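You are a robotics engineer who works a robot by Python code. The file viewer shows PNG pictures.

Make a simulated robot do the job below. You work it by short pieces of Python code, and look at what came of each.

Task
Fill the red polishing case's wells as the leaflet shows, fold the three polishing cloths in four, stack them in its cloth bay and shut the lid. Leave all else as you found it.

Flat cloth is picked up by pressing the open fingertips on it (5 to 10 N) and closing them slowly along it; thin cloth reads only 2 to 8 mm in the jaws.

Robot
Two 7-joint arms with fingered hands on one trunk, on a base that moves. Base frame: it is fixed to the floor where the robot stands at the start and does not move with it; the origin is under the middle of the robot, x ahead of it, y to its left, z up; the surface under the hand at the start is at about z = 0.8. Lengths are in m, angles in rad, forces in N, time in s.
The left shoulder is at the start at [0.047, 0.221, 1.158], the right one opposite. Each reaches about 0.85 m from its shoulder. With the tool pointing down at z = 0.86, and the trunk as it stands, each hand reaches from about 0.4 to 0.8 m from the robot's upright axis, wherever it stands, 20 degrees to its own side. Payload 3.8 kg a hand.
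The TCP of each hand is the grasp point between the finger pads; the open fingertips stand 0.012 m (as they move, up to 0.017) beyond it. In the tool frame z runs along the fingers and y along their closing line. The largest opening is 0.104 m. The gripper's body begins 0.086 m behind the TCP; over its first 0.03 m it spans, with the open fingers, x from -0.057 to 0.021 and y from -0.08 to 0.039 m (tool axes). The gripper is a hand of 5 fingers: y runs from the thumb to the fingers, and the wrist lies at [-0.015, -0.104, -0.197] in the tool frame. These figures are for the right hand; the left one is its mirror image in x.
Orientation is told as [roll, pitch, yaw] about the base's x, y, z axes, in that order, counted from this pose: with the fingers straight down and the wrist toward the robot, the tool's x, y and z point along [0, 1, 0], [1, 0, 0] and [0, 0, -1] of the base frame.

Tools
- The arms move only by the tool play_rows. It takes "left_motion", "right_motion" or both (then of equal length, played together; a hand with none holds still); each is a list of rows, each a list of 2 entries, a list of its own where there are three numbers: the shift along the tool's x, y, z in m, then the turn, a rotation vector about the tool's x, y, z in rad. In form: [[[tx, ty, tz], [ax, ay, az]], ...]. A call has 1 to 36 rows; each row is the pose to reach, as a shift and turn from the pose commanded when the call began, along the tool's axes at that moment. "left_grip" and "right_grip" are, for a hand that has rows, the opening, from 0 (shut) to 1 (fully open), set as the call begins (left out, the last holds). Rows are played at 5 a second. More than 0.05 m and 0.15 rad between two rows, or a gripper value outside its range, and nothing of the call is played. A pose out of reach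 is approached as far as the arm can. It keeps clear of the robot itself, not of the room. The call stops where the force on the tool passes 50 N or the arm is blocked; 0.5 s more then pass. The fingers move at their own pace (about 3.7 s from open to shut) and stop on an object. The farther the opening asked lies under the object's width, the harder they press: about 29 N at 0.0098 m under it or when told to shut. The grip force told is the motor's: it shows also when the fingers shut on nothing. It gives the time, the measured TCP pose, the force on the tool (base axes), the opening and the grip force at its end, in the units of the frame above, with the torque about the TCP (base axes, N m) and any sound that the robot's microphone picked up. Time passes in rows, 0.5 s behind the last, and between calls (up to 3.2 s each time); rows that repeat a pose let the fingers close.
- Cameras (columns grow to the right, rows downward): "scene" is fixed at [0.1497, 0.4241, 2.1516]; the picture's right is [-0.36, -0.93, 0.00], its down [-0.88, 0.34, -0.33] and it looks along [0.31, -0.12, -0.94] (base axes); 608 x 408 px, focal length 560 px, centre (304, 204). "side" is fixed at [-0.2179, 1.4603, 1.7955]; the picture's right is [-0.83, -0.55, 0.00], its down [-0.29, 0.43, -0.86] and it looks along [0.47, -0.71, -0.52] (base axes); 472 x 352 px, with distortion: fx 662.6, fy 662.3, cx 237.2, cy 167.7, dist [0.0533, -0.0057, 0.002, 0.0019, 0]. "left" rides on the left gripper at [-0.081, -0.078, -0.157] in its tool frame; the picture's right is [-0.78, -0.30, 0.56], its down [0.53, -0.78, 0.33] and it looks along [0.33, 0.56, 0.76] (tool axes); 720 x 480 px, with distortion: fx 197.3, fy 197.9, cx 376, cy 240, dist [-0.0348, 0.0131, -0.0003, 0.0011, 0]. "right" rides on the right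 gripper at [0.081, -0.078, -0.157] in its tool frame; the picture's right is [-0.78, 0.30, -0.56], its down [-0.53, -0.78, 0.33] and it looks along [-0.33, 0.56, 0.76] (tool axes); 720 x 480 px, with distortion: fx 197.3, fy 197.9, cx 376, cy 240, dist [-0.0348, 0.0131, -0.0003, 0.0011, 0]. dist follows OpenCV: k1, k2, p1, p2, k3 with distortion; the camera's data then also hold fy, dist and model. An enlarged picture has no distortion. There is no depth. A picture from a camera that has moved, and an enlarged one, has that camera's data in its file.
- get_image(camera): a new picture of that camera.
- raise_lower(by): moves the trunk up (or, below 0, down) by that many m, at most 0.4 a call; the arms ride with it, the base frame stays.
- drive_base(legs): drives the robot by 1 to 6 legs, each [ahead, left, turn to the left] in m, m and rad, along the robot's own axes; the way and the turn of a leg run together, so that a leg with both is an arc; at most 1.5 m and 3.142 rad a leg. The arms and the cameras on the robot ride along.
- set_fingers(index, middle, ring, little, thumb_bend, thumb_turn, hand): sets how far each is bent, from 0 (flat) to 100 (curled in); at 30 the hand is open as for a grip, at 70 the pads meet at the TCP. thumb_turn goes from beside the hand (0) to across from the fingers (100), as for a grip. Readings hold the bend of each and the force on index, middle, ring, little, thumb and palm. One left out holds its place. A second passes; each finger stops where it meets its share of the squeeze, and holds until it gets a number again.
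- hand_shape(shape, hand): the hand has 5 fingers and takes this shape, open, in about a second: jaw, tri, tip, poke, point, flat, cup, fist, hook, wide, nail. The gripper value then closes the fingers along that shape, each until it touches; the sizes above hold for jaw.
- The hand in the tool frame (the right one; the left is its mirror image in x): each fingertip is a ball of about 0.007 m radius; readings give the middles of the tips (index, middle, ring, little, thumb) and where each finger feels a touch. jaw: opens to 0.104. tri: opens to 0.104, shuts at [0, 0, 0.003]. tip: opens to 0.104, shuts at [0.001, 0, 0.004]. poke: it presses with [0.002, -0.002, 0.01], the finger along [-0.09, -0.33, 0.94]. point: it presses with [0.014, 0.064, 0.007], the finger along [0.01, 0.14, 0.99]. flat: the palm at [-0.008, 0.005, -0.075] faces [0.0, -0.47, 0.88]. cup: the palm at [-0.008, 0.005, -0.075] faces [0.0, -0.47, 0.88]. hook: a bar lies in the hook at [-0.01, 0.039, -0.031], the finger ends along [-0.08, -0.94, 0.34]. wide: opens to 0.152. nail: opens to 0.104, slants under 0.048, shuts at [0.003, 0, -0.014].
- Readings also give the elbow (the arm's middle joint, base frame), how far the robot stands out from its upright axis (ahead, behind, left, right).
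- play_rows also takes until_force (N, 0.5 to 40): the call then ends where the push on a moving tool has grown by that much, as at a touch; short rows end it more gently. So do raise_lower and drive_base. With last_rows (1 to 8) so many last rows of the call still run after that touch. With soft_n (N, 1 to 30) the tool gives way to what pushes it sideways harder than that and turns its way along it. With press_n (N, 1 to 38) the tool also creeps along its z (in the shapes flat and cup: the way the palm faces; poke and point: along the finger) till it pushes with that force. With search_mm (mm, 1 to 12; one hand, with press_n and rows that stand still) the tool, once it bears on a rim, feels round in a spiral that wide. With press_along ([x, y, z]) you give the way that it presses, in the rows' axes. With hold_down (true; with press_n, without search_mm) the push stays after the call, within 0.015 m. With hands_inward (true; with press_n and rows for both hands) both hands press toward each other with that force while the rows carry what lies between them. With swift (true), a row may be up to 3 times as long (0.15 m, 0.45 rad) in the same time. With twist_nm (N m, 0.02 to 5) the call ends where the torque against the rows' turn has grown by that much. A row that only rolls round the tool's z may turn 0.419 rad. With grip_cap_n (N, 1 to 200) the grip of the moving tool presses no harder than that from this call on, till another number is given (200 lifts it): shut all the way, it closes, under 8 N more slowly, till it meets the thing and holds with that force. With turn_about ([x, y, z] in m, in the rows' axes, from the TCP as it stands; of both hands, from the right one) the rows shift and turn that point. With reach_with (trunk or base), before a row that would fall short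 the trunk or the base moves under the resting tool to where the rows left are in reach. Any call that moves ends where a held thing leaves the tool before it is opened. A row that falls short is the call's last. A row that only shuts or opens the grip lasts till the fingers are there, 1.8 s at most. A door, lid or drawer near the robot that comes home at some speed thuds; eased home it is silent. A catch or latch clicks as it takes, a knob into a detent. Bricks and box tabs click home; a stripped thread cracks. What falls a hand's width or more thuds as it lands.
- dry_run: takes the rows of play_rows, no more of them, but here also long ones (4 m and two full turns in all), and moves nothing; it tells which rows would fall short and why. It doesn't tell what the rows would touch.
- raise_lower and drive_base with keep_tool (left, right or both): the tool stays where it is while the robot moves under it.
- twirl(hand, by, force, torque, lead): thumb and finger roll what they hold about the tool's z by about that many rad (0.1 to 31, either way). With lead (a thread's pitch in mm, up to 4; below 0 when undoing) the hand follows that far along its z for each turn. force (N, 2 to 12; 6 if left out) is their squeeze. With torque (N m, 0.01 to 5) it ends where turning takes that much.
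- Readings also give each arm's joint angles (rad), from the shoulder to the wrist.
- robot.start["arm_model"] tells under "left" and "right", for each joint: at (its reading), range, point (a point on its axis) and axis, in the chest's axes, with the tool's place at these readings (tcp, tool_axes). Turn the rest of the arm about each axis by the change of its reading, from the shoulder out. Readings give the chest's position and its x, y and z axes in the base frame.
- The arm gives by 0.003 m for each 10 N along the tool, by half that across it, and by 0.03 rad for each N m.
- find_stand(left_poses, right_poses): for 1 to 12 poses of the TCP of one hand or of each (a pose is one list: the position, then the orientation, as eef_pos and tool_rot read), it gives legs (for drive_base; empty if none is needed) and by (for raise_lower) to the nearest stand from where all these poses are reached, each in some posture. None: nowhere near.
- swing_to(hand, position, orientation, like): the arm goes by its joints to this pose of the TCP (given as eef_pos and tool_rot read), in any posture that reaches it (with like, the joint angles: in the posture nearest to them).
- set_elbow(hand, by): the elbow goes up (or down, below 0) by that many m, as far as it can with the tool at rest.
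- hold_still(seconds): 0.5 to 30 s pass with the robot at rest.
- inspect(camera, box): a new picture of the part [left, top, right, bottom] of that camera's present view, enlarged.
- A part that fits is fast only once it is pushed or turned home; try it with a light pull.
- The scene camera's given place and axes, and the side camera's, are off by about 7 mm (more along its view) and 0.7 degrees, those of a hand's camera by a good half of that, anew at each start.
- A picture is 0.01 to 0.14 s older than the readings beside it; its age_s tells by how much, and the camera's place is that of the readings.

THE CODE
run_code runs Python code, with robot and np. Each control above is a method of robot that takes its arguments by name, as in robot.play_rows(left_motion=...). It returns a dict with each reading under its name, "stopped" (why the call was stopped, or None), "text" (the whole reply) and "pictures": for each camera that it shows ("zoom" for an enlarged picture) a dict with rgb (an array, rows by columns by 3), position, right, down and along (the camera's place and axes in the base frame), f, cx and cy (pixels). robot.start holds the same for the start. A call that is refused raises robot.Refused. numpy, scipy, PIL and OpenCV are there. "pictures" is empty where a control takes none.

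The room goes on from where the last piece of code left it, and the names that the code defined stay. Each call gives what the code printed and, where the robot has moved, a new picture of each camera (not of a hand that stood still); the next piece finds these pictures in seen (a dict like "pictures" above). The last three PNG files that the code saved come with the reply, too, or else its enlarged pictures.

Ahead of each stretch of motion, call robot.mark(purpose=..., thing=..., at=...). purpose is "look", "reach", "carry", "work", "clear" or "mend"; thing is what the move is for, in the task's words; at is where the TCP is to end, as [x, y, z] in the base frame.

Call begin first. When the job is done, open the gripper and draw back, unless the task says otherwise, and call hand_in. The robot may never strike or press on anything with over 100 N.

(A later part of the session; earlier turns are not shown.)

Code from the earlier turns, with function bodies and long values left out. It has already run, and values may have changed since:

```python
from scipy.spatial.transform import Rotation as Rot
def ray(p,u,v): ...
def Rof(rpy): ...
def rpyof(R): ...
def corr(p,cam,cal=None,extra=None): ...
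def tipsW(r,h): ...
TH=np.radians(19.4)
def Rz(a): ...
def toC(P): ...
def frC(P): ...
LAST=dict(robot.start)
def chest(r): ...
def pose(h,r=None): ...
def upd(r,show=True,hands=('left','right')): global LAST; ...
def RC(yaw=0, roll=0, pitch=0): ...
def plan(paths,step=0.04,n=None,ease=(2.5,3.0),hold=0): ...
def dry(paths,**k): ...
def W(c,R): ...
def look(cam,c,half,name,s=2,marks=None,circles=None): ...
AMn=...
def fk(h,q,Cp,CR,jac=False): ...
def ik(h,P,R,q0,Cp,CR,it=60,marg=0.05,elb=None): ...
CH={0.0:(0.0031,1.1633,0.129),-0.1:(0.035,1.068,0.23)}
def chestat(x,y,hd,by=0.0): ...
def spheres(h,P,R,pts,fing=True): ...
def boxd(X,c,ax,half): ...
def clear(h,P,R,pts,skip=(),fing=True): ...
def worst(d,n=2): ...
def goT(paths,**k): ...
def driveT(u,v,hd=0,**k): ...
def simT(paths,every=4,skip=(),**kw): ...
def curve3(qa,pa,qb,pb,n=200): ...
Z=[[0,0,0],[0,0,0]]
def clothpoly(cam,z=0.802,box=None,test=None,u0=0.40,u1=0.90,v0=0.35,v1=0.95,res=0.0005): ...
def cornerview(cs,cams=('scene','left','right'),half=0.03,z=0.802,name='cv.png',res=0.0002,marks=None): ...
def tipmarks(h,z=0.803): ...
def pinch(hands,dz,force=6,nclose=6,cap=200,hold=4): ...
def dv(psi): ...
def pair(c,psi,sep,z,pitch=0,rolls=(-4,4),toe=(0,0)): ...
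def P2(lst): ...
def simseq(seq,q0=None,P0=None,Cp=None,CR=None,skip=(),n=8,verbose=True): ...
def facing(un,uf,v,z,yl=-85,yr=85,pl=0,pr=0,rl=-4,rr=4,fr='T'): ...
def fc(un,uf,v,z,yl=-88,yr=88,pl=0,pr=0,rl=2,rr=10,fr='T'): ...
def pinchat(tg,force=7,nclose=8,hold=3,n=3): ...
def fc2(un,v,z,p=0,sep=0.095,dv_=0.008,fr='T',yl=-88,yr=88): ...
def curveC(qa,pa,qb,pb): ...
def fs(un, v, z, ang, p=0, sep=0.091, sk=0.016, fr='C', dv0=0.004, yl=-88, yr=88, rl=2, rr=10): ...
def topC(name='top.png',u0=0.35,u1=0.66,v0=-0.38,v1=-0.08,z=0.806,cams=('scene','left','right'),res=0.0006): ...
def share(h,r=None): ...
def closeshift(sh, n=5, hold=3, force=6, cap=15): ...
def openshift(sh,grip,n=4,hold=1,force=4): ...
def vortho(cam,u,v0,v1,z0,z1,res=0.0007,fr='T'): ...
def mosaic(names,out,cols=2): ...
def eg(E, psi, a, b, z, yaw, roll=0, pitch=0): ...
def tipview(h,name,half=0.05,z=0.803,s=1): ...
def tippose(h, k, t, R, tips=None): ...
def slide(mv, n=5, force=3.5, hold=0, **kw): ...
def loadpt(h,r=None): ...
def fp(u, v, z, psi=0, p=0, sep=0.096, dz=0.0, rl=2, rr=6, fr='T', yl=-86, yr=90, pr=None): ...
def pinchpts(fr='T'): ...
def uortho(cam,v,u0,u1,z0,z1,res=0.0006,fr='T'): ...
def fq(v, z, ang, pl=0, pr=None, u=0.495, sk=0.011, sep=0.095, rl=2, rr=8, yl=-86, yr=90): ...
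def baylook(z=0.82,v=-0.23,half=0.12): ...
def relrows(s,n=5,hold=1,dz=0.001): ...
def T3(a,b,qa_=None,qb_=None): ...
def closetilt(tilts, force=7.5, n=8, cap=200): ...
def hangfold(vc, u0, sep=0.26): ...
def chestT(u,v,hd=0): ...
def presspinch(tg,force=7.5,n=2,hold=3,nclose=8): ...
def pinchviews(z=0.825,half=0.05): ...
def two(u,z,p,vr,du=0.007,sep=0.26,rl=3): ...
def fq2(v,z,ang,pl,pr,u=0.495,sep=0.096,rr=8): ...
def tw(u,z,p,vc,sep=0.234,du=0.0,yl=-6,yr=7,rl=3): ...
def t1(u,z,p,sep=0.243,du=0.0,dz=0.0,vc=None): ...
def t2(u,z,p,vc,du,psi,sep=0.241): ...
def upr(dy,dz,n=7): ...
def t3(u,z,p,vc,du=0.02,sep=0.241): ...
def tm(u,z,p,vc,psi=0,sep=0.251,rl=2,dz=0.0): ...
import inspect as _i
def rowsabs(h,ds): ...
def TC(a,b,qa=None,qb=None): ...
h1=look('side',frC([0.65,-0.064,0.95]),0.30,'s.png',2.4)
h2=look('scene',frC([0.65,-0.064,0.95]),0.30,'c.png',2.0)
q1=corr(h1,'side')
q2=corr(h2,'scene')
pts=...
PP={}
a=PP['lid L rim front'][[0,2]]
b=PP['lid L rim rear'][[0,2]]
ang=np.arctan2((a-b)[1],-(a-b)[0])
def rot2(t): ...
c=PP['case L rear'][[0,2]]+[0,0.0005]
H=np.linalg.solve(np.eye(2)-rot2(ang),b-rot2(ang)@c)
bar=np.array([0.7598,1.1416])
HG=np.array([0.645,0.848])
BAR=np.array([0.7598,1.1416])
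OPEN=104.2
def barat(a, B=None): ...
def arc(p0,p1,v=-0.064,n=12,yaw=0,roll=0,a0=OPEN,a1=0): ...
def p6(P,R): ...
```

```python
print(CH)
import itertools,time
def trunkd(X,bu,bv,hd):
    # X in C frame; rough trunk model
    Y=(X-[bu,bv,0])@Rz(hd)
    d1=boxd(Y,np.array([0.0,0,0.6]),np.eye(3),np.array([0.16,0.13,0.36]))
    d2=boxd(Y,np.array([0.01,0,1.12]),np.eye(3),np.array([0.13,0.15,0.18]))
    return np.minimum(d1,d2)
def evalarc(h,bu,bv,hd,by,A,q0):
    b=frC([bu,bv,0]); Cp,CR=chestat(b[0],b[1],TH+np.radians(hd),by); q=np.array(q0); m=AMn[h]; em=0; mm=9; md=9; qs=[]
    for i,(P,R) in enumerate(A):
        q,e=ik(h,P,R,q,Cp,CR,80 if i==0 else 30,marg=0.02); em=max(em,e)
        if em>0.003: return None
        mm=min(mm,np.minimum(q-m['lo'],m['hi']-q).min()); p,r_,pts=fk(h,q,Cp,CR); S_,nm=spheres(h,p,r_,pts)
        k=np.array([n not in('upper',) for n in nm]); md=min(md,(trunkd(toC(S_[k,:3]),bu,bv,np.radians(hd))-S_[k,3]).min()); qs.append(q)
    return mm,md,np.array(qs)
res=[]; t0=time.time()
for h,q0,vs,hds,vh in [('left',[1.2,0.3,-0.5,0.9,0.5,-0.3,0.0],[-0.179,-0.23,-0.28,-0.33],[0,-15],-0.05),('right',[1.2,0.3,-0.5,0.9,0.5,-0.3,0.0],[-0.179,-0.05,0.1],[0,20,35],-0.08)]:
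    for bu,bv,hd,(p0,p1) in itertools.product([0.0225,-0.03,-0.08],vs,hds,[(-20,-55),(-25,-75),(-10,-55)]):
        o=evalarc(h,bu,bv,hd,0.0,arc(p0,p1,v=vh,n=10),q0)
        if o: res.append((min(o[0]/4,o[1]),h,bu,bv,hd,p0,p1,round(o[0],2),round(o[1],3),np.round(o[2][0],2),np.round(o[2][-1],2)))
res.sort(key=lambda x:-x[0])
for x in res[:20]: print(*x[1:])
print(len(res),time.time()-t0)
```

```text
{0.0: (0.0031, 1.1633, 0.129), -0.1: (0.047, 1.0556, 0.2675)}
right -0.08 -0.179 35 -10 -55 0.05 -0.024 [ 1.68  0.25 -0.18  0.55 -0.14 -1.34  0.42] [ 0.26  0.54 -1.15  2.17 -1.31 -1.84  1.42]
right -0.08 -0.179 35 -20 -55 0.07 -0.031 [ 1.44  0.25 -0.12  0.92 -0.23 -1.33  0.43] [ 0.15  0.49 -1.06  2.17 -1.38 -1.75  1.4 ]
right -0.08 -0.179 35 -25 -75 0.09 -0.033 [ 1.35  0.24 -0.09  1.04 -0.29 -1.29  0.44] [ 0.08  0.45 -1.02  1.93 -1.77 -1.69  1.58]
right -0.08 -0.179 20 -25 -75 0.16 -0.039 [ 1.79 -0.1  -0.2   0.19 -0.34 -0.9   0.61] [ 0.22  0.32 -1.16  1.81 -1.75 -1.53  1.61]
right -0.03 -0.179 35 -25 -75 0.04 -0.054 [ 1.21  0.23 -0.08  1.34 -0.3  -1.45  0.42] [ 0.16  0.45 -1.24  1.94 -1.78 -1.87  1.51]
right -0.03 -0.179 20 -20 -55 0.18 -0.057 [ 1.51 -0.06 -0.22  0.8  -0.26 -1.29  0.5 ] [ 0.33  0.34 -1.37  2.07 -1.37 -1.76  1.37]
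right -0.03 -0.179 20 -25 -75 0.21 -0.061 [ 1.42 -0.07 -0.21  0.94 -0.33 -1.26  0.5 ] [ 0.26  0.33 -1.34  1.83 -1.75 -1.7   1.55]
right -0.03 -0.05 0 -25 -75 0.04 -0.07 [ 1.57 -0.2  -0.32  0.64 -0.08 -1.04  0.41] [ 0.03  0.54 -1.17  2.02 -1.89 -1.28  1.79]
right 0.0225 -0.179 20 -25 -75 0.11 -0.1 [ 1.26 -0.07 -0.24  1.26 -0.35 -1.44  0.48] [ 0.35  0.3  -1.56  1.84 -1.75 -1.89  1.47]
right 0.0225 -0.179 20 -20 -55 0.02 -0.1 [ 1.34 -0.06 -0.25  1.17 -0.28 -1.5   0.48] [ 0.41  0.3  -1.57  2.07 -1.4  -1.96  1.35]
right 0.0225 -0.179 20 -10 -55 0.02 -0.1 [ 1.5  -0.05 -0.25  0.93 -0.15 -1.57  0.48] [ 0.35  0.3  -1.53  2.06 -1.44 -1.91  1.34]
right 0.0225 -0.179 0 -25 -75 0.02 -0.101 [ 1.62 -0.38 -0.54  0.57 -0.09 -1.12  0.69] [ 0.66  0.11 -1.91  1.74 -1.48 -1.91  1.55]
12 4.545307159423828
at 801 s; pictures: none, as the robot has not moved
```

```python
zs=look('side',frC([0.50,-0.20,0.85]),0.075,'s.png',2.6)
zl=look('left',frC([0.50,-0.19,0.85]),0.075,'l.png',1.6)
zc=look('scene',frC([0.50,-0.21,0.85]),0.09,'c.png',1.8)
```

```text
at 801 s; pictures: s.png, l.png, c.png
```

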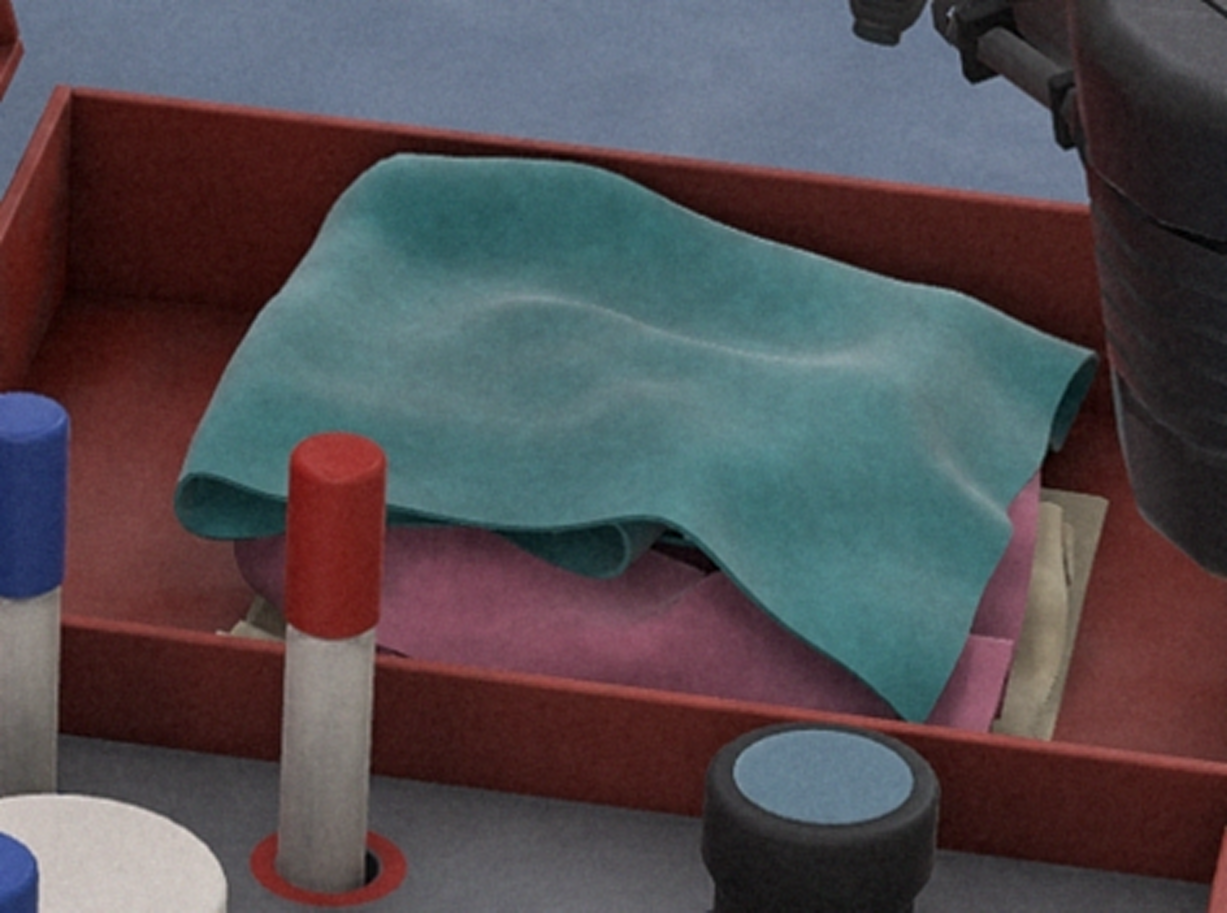

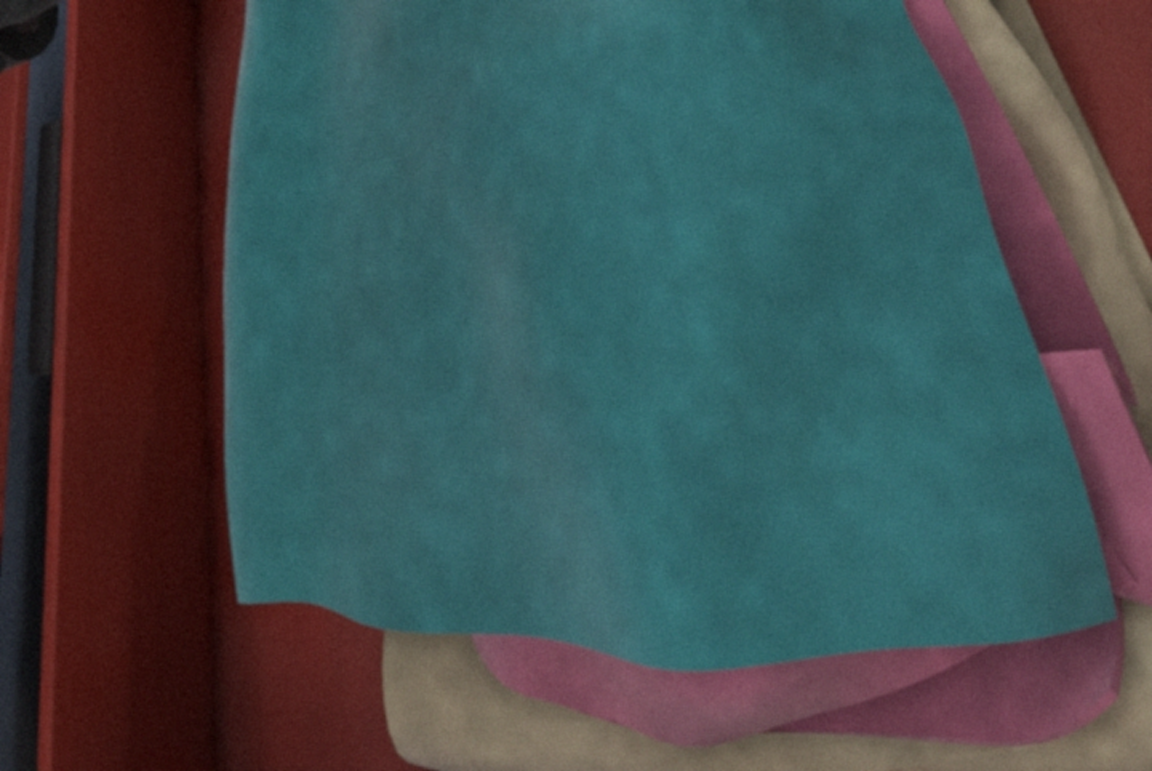

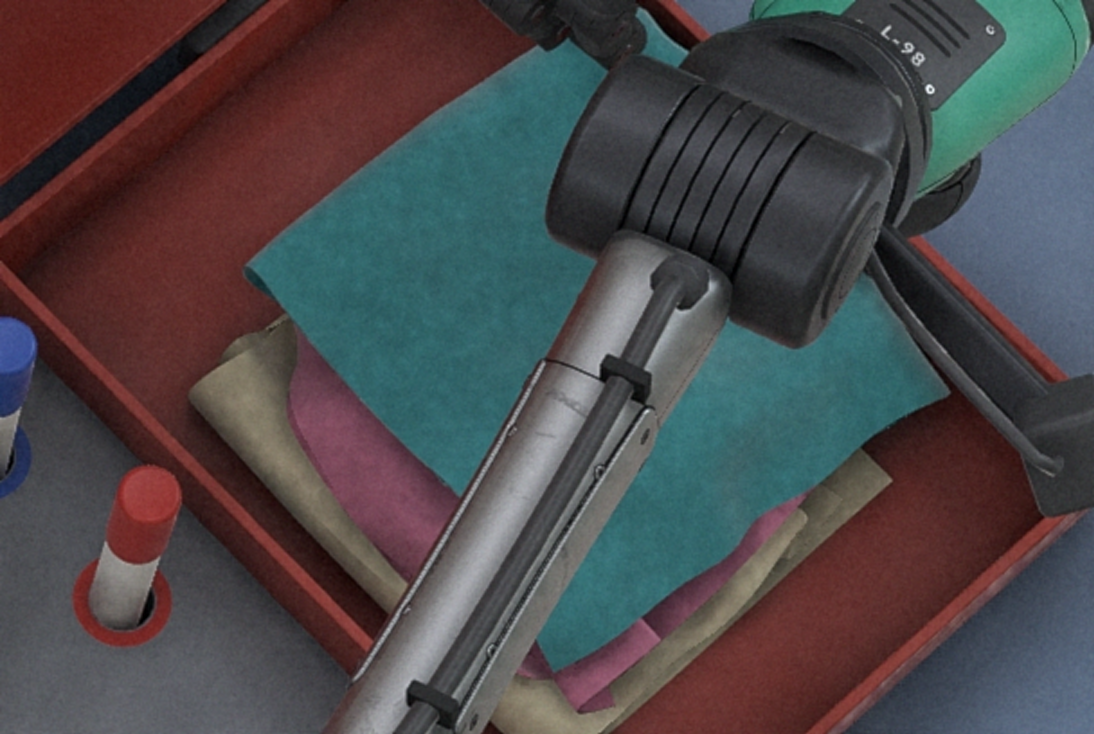

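```python
import linecache,re,os
keys=sorted([k for k in linecache.cache if re.fullmatch(r'code\d+',k)],key=lambda k:int(k[4:]))
print(len(keys),keys[:3],keys[-3:])
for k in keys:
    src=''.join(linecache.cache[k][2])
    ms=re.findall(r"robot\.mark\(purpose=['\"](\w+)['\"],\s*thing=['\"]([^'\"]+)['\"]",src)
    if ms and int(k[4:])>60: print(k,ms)
print(os.listdir('.')[:50], len(os.listdir('.')))
```

```text
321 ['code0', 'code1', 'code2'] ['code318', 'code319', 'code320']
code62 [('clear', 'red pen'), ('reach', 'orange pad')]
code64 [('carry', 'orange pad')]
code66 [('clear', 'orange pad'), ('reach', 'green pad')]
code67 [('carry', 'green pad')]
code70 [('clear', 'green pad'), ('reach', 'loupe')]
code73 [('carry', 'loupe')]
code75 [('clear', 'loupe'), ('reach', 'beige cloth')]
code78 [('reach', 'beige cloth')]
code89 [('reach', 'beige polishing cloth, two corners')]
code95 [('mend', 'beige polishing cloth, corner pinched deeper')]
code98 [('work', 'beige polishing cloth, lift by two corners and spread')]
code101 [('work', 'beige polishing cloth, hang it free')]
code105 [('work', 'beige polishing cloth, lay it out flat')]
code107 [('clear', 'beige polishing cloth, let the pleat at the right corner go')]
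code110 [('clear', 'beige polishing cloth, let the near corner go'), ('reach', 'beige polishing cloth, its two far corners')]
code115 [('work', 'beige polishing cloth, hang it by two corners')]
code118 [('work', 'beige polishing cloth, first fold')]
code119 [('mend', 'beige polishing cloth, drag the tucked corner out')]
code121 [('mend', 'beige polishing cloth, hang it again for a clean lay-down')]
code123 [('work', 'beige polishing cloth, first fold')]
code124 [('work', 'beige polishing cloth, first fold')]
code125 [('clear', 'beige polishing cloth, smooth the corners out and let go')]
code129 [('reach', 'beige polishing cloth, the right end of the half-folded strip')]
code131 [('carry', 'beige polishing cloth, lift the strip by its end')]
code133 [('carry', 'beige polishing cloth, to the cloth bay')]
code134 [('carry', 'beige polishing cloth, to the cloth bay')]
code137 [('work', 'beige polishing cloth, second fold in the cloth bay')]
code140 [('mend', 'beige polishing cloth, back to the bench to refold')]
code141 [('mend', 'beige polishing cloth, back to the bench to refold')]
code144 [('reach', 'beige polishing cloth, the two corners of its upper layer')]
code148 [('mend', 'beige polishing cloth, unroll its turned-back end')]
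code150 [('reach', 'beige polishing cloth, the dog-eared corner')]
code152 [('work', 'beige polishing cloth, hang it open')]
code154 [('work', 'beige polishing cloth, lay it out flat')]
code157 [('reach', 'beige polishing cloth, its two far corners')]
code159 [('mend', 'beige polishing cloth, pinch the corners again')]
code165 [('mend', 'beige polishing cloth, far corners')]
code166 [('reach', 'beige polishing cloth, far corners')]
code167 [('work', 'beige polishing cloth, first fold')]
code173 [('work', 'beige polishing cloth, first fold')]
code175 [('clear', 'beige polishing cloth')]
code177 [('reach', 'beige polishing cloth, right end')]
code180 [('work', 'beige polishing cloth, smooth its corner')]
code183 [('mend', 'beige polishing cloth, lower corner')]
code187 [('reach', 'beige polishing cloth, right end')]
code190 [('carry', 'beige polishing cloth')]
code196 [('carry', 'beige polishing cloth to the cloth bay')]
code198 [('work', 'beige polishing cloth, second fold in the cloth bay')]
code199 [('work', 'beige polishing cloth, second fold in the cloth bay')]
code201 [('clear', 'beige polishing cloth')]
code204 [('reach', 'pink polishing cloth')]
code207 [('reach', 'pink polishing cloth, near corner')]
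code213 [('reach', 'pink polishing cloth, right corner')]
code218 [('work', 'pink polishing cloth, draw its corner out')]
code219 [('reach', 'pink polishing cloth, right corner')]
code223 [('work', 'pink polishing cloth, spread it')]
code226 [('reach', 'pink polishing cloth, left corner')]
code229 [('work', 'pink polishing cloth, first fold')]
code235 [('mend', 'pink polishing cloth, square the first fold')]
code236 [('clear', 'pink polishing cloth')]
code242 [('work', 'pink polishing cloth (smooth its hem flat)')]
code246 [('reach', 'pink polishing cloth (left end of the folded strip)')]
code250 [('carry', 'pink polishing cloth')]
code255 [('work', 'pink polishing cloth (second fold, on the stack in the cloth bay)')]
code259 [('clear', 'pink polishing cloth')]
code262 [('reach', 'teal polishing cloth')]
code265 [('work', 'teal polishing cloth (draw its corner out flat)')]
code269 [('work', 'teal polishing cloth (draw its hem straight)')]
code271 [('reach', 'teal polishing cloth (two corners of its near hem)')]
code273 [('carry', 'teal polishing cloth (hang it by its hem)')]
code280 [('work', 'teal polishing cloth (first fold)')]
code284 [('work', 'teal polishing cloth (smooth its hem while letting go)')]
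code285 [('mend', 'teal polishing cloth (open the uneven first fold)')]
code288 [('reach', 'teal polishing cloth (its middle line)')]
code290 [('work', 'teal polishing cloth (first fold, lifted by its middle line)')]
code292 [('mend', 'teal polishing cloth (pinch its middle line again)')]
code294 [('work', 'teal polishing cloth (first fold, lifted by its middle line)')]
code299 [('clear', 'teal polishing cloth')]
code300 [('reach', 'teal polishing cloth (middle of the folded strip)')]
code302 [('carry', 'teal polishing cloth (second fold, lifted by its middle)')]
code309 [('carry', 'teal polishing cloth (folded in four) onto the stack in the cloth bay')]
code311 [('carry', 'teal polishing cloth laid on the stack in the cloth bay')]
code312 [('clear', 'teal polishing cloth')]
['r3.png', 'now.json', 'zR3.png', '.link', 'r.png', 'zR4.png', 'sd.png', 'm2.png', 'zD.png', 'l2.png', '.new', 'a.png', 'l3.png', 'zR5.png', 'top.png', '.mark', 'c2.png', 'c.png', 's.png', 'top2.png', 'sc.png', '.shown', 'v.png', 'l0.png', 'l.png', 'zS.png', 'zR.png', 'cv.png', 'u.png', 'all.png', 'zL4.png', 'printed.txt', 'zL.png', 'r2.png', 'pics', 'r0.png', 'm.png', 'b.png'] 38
at 801 s; pictures: none, as the robot has not moved
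```

```python
qS=corr(zs,'side'); qL=corr(zl,'left'); qC=corr(zc,'scene')
print('F top   side+scene',TC((187,474),(246,268),qS,qC))
print('F top   side+left',TC((180,485),(238,603),qS,qL))
print('A       side+scene',TC((920,720),(556,675),qS,qC))
print('A       side+left',TC((920,720),(1116,617),qS,qL))
print('near end of 2nd fold',TC((1094,355),(949,393),qS,qC))
def onv(q,px,v):
    o,d=ray(q,*px); o=toC(o); d=toC(d); return np.round(o+d*(v-o[1])/d[1],4)
for nm,px in [('loop far',(175,500)),('loop bottom',(220,538)),('loop top',(200,474)),('curl apex',(632,545)),('curl bottom',(605,576)),('flap tip',(500,535)),('top over curl',(650,516)),('pink far',(235,545))]:
    print(nm,onv(qS,px,-0.166))
zf=look('side',frC([0.575,-0.175,0.855]),0.04,'s.png',2.0)
zg=look('right',frC([0.575,-0.19,0.855]),0.07,'r.png',1.0)
zh=look('scene',frC([0.575,-0.175,0.855]),0.05,'c.png',1.4)
```

```text
F top   side+scene (array([ 0.5793, -0.1713,  0.852 ]), 0.0003)
F top   side+left (array([ 0.5827, -0.1805,  0.8448]), 0.0011)
A       side+scene (array([ 0.4344, -0.1611,  0.8238]), 0.0005)
A       side+left (array([ 0.4349, -0.1688,  0.819 ]), 0.0007)
near end of 2nd fold (array([ 0.4199, -0.3114,  0.8234]), 0.0005)
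loop far [ 0.5801 -0.166   0.849 ]
loop bottom [ 0.5712 -0.166   0.8418]
loop top [ 0.5755 -0.166   0.8554]
curl apex [ 0.492  -0.166   0.8514]
curl bottom [ 0.4968 -0.166   0.8439]
flap tip [ 0.5173 -0.166   0.85  ]
top over curl [ 0.489  -0.166   0.8581]
pink far [ 0.5682 -0.166   0.8407]
at 801 s; pictures: s.png, r.png, c.png
```

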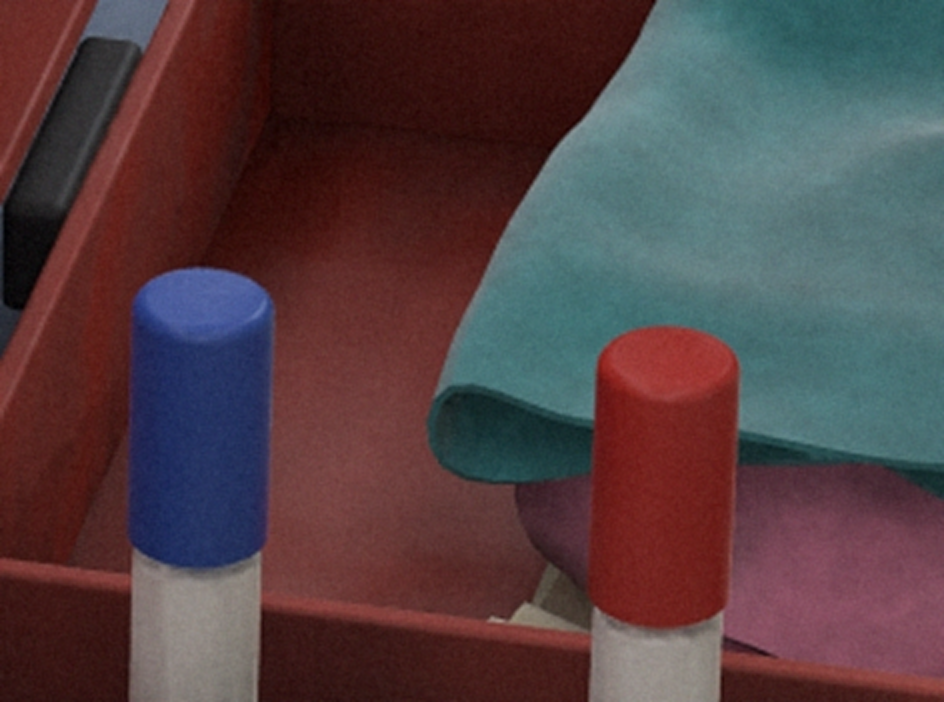

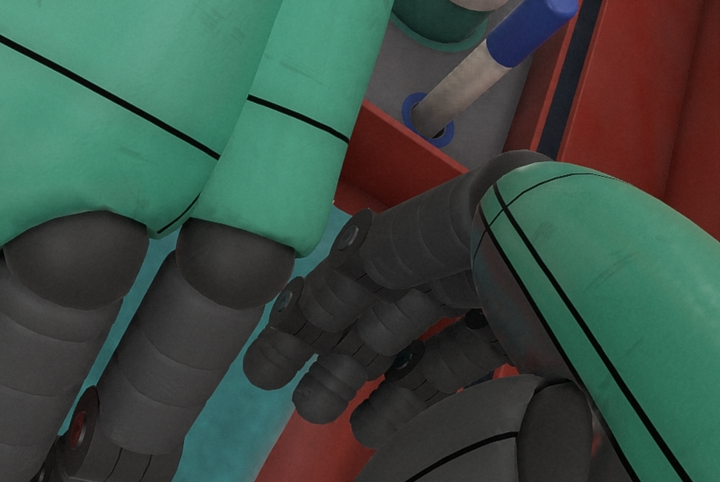

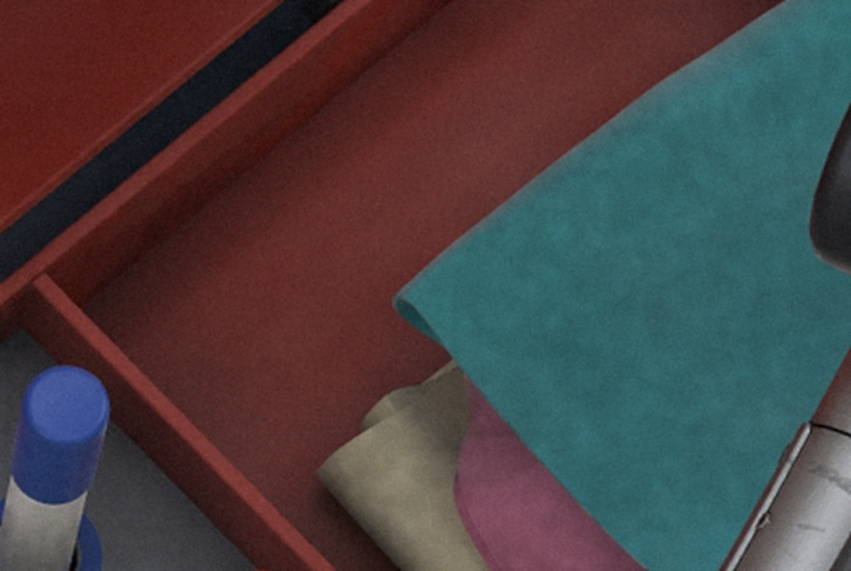

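```python
OFF={'left':np.array([0.001,-0.005,0.003]),'right':np.array([0.001,-0.005,0.003])}
Lw=W([0.385,-0.09,1.01],RC(-86,15,-5))
Rh=W([0.5785,-0.180,0.872],RC(15,2,18))
path={'left':[W([0.435,-0.22,0.97],RC(-86,6,-8)),Lw],'right':[W([0.556,-0.275,0.93],RC(75,6,8)),W([0.572,-0.205,0.905],RC(28,3,15)),Rh]}
simT(path,step=0.035)
print(dry(path,step=0.035))
Rg=W([0.573,-0.181,0.849],RC(15,2,18))
seq=[('w1',(path['left'][0],path['right'][0])),('w2',(Lw,path['right'][1])),('hover',(Lw,Rh)),('grip',(Lw,Rg)),
 ('lift1',(Lw,W([0.57,-0.21,0.93],RC(45,5,8)))),('lift2',(Lw,W([0.565,-0.26,1.03],RC(85,8,-6)))),('lift3',(W([0.385,-0.17,1.04],RC(-86,40,-10)),W([0.56,-0.27,1.21],RC(90,10,-19)))),
 ('pre',(W([0.44,-0.27,1.08],RC(-86,55,-15)),W([0.56,-0.27,1.21],RC(90,10,-19)))),('pinch',(W([0.51,-0.27,1.06],RC(-86,55,-15)),W([0.56,-0.27,1.21],RC(90,10,-19)))),
 ('up1',(W([0.455,-0.275,1.12],RC(-86,30,-18)),W([0.56,-0.27,1.21],RC(90,10,-19)))),('up2',(W([0.435,-0.28,1.2],RC(-86,2,-22)),W([0.56,-0.27,1.2],RC(90,10,-19))))]
_=simseq(seq)
```

```text
sim rows 16 err 0.000 room (0.017, 'right', 15, 'lid', 'hand') hands (0.005, 6, 'hand', 'cam') {'left': array([ 1.59,  1.29, -1.32,  2.41,  1.73, -0.92, -0.48]), 'right': array([ 1.23,  0.25, -1.08,  1.34,  0.86, -1.49,  0.64])}
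every row is in reach (16 rows)
w1       err 0.000 (0.061, 'right', 'lid', 'hand') (0.031, 'fing', 'thumb') [ 1.55  0.75 -1.43  2.04  1.6  -0.87 -0.3 ] [ 1.2   0.52 -0.87  1.42  1.43 -1.53 -0.58]
w2       err 0.000 (0.034, 'right', 'lid', 'hand') (0.041, 'hand', 'cam') [ 1.6   1.29 -1.33  2.41  1.73 -0.92 -0.48] [ 1.23  0.37 -1.03  1.47  0.97 -1.48  0.41]
hover    err 0.000 (0.017, 'right', 'lid', 'hand') (0.058, 'fing', 'cam') [ 1.6   1.29 -1.33  2.41  1.73 -0.92 -0.48] [ 1.22  0.25 -1.08  1.34  0.86 -1.49  0.64]
grip     err 0.000 (0.017, 'right', 'lid', 'hand') (0.07, 'fing', 'cam') [ 1.6   1.29 -1.33  2.41  1.73 -0.92 -0.48] [ 1.19  0.26 -1.1   1.35  0.84 -1.46  0.65]
lift1    err 0.000 (0.021, 'right', 'lid', 'hand') (0.052, 'fing', 'cam') [ 1.6   1.29 -1.33  2.41  1.73 -0.92 -0.48] [ 1.21  0.45 -0.96  1.53  1.13 -1.39  0.1 ]
lift2    err 0.000 (0.052, 'right', 'lid', 'hand') (0.096, 'fing', 'cam') [ 1.6   1.29 -1.33  2.41  1.73 -0.92 -0.48] [ 1.32  0.46 -0.74  1.28  1.66 -1.62 -0.72]
lift3    err 0.023 (0.084, 'right', 'lid', 'hand') (0.159, 'fing', 'fing') [ 1.65  1.03 -1.38  2.51  1.11 -0.83 -0.13] [ 1.63  0.37 -0.6   0.99  1.86 -1.8  -0.67]
pre      err 0.016 (0.177, 'right', 'lid', 'hand') (0.121, 'fing', 'elbow') [ 1.64  0.68 -1.42  2.37  0.64 -0.88  0.02] [ 1.63  0.37 -0.6   0.99  1.86 -1.8  -0.67]
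pinch    err 0.000 (0.177, 'right', 'lid', 'hand') (0.097, 'fing', 'thumb') [ 1.62  0.67 -1.47  2.15  0.68 -0.69 -0.11] [ 1.63  0.37 -0.6   0.99  1.86 -1.8  -0.67]
up1      err 0.000 (0.177, 'right', 'lid', 'hand') (0.077, 'fing', 'thumb') [ 1.81  0.66 -1.35  2.08  1.42 -0.78 -0.2 ] [ 1.63  0.37 -0.6   0.99  1.86 -1.8  -0.67]
up2      err 0.000 (0.169, 'right', 'lid', 'hand') (0.061, 'fing', 'fing') [ 1.83  0.56 -1.18  1.78  1.97 -0.98 -0.23] [ 1.6   0.38 -0.6   1.02  1.86 -1.79 -0.68]
at 801 s; pictures: scene, side
```

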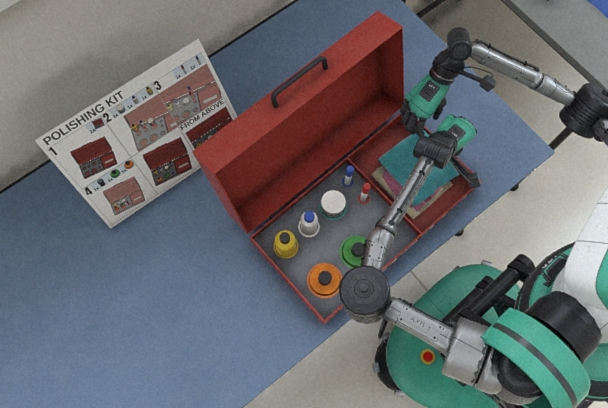

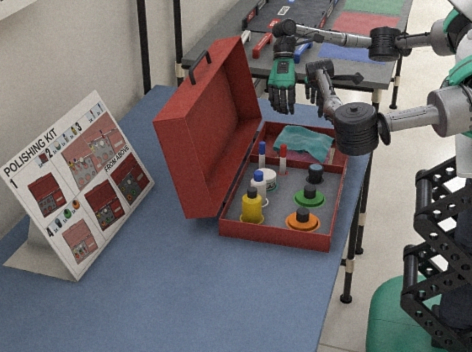

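```python
Lw=W([0.40,-0.085,1.015],RC(-84,10,-6))
Rh=W([0.576,-0.182,0.872],RC(12,2,14))
path={'left':[W([0.435,-0.20,0.98],RC(-86,5,-8)),Lw],'right':[W([0.568,-0.275,0.925],RC(86,7,7)),W([0.575,-0.225,0.905],RC(60,5,10)),W([0.577,-0.19,0.888],RC(22,3,13)),Rh]}
simT(path,step=0.035)
robot.mark(purpose='mend',thing='teal polishing cloth (its inner corner is tucked under: reach for the far-left corner)',at=Rh[0].tolist())
rows,ab=plan(path,step=0.035)
print(len(rows['left_motion']))
```

```text
sim rows 16 err 0.000 room (0.027, 'right', 13, 'lid', 'hand') hands (-0.018, 5, 'hand', 'cam') {'left': array([ 1.58,  1.25, -1.29,  2.31,  1.83, -0.97, -0.51]), 'right': array([ 1.19,  0.3 , -1.08,  1.45,  0.78, -1.48,  0.74])}
16
at 801 s; pictures: none, as the robot has not moved
```

```python
def stagger(paths,ns,delays,hold=0):
    out={};ab={}
    for h in paths:
        r_,a_=plan({h:paths[h]},n=ns[h]); P0,R_=pose(h)
        out[h+'_motion']=[Z]*delays[h]+r_[h+'_motion']; ab[h]=([P0]*delays[h]+list(a_[h][0]),[R_]*delays[h]+list(a_[h][1]))
    N=max(len(v) for v in out.values())+hold
    for h in paths:
        k=N-len(out[h+'_motion']); out[h+'_motion']+=[out[h+'_motion'][-1]]*k; ab[h]=(ab[h][0]+[ab[h][0][-1]]*k,ab[h][1]+[ab[h][1][-1]]*k)
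    return out,ab
def simab(ab,skip=()):
    Cp,CR=chest(LAST); q={h:np.array(LAST[h+'_joint angles']) for h in ('left','right')}; n=len(list(ab.values())[0][0]); em=0; mind=(9,); mc=(9,); st=0; sr=0
    for i in range(n):
        S_={}
        for h in q:
            if h in ab:
                q[h],e=ik(h,ab[h][0][i],ab[h][1][i],q[h],Cp,CR,30,marg=0.0); em=max(em,e)
                if i: st=max(st,np.linalg.norm(ab[h][0][i]-ab[h][0][i-1])); sr=max(sr,Rot.from_matrix(ab[h][1][i]@ab[h][1][i-1].T).magnitude())
            p,r_,pts=fk(h,q[h],Cp,CR); S_[h]=spheres(h,p,r_,pts)
            w=worst(clear(h,p,r_,pts,skip+('wall',),False),1)[0]; mc=min(mc,(w[1],h,i,w[0],w[2]))
        a,b=S_['left'][0],S_['right'][0]; D=np.linalg.norm(a[:,None,:3]-b[None,:,:3],axis=2)-a[:,None,3]-b[None,:,3]; k=np.unravel_index(D.argmin(),D.shape); mind=min(mind,(round(float(D.min()),3),i,S_['left'][1][k[0]],S_['right'][1][k[1]]))
    print('rows',n,'err %.3f step %.3f rot %.3f'%(em,st,sr),'room',mc,'hands',mind,{h:np.round(q[h],2) for h in q})
rows,ab=stagger(path,{'left':11,'right':16},{'left':0,'right':2})
simab(ab)
print(robot.dry_run(**rows)['text'][:200])
```

```text
rows 18 err 0.000 step 0.030 rot 0.104 room (0.027, 'right', 15, 'lid', 'hand') hands (0.028, 0, 'fing', 'thumb') {'left': array([ 1.58,  1.25, -1.3 ,  2.31,  1.83, -0.97, -0.51]), 'right': array([ 1.19,  0.3 , -1.08,  1.45,  0.78, -1.48,  0.74])}
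every row is in reach
left fingertips at the last pose, as now bent (base frame): [[0.411, 0.025, 1.011], [0.426, 0.032, 1.014], [0.44, 0.038, 1.021], [0.452, 0.044, 1.036], [0.394, 0.077, 1.007]]
rig
at 801 s; pictures: scene, side
```

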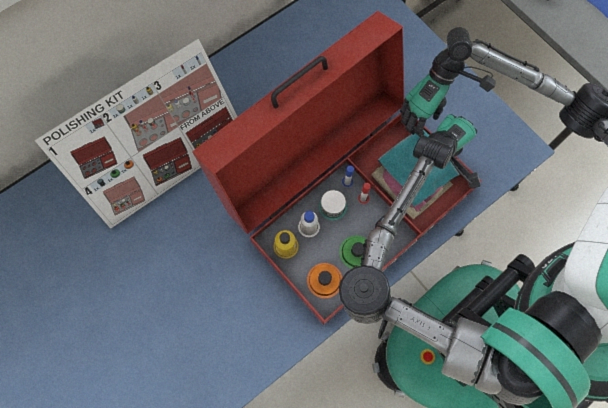

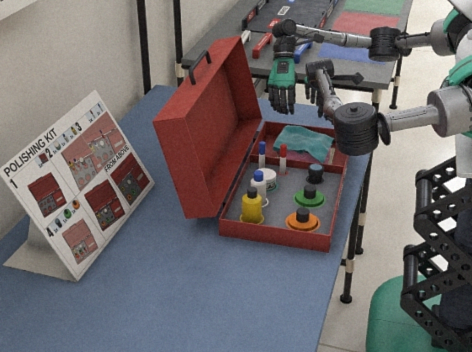

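```python
r=upd(robot.play_rows(**rows,left_grip=0.6,right_grip=0.32))
print(np.round(toC(tipsW(LAST,'right')),4))
c=frC([0.572,-0.18,0.855])
zs=look('side',c,0.05,'s.png',1.36); zr=look('right',c,0.05,'r.png',1.0); zl=look('left',c,0.05,'l.png',1.0); zc=look('scene',frC([0.51,-0.23,0.85]),0.12,'c.png',1.18)
mosaic(['l.png','r.png','s.png','c.png'],'m.png')
topC('top.png',z=0.845)
```

```text
t=804.9 stopped=None
 left C[ 0.3992 -0.085   1.0133] rot[  9.9  -6.2 -84.9] F[-0.2, 0.0, 0.4] w=0.0623 ff=0.0 elbC[0.187 0.308 1.148] q[ 1.55  1.25 -1.27  2.32  1.82 -0.97 -0.5 ]
 right C[ 0.5754 -0.1825  0.8714] rot[ 1.9 14.  12.7] F[-0.2, 0.1, 0.3] w=0.0346 ff=0.0 elbC[ 0.322 -0.466  1.031] q[ 1.2   0.3  -1.09  1.45  0.8  -1.47  0.74]
  * left joints allow a turn about the tool's z of: [2.967, -0.524]
  * right joints allow a turn about the tool's z of: [1.571, -1.571]
  * stops so far: 1, the hardest at 65 N
[[ 0.5962 -0.1714  0.8612]
 [ 0.5987 -0.1883  0.8609]
 [ 0.6048 -0.2039  0.8648]
 [ 0.6129 -0.2182  0.875 ]
 [ 0.551  -0.1875  0.8755]]
at 805 s; pictures: scene, right, left, side, c.png, m.png, top.png
```

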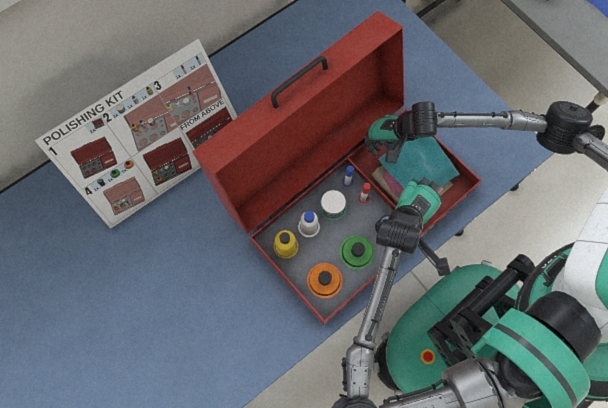

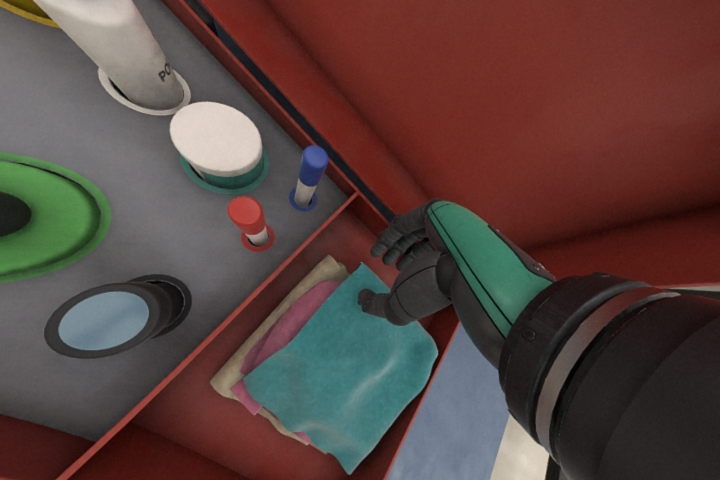

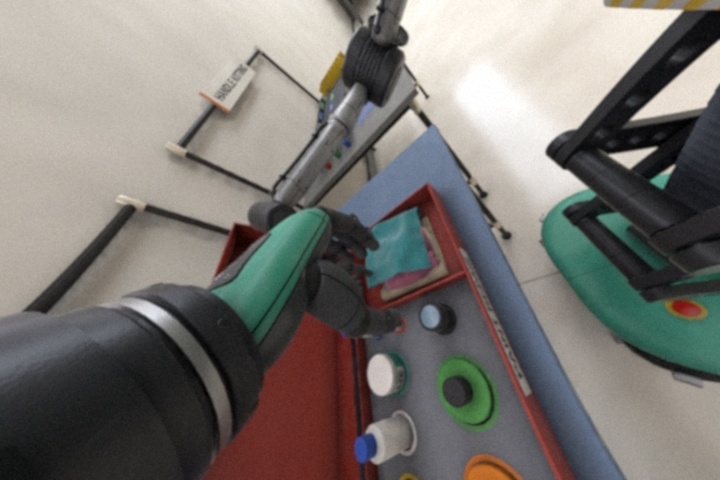

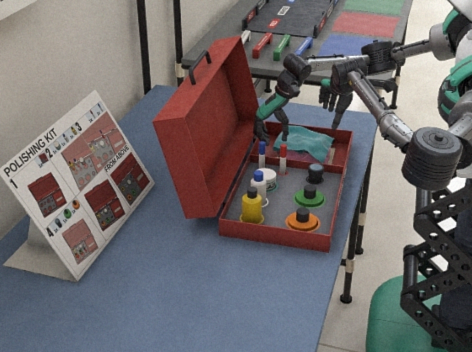

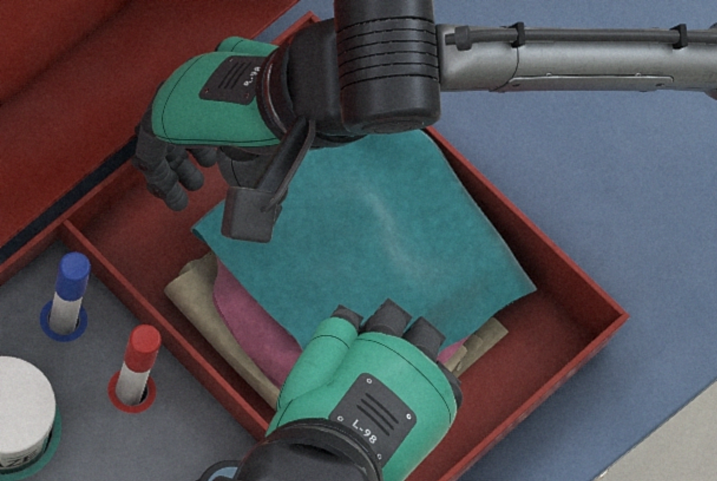

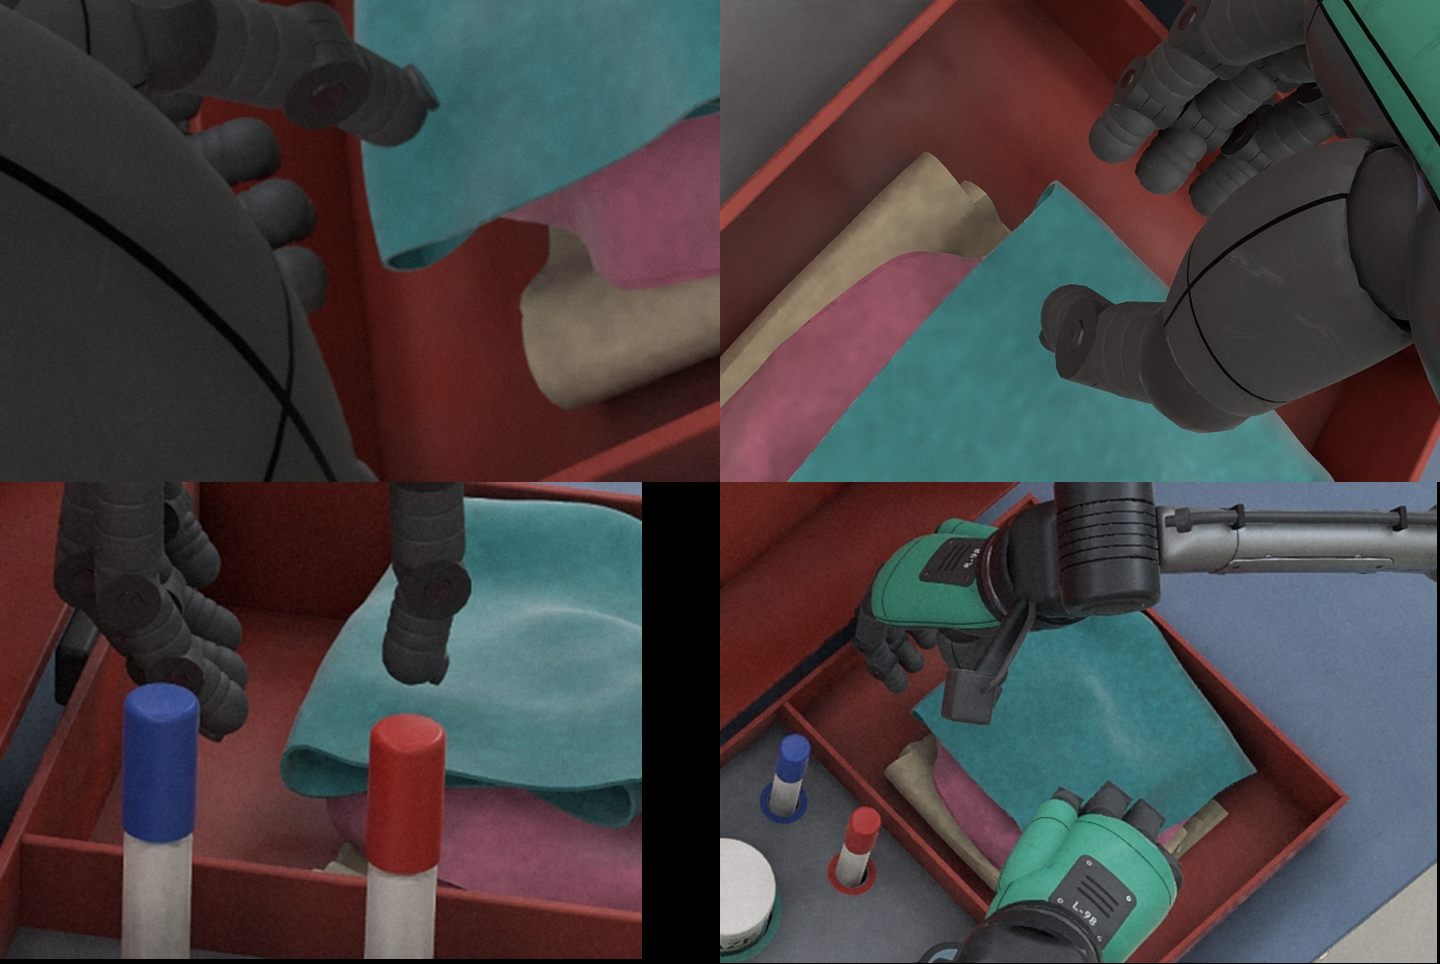

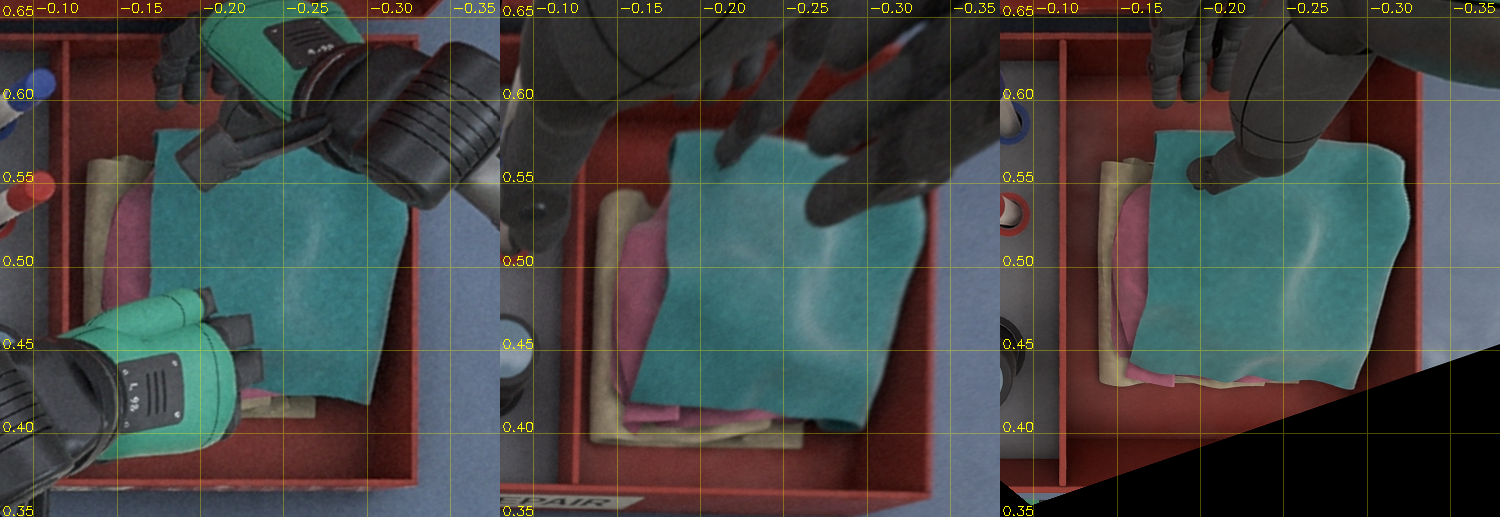

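```python
zl=look('left',frC([0.49,-0.175,0.845]),0.06,'l.png',1.6)
zl2=look('left',frC([0.43,-0.24,0.83]),0.07,'l2.png',1.6)
zr=look('right',frC([0.48,-0.17,0.845]),0.06,'r.png',1.6)
```

```text
at 805 s; pictures: l.png, l2.png, r.png
```

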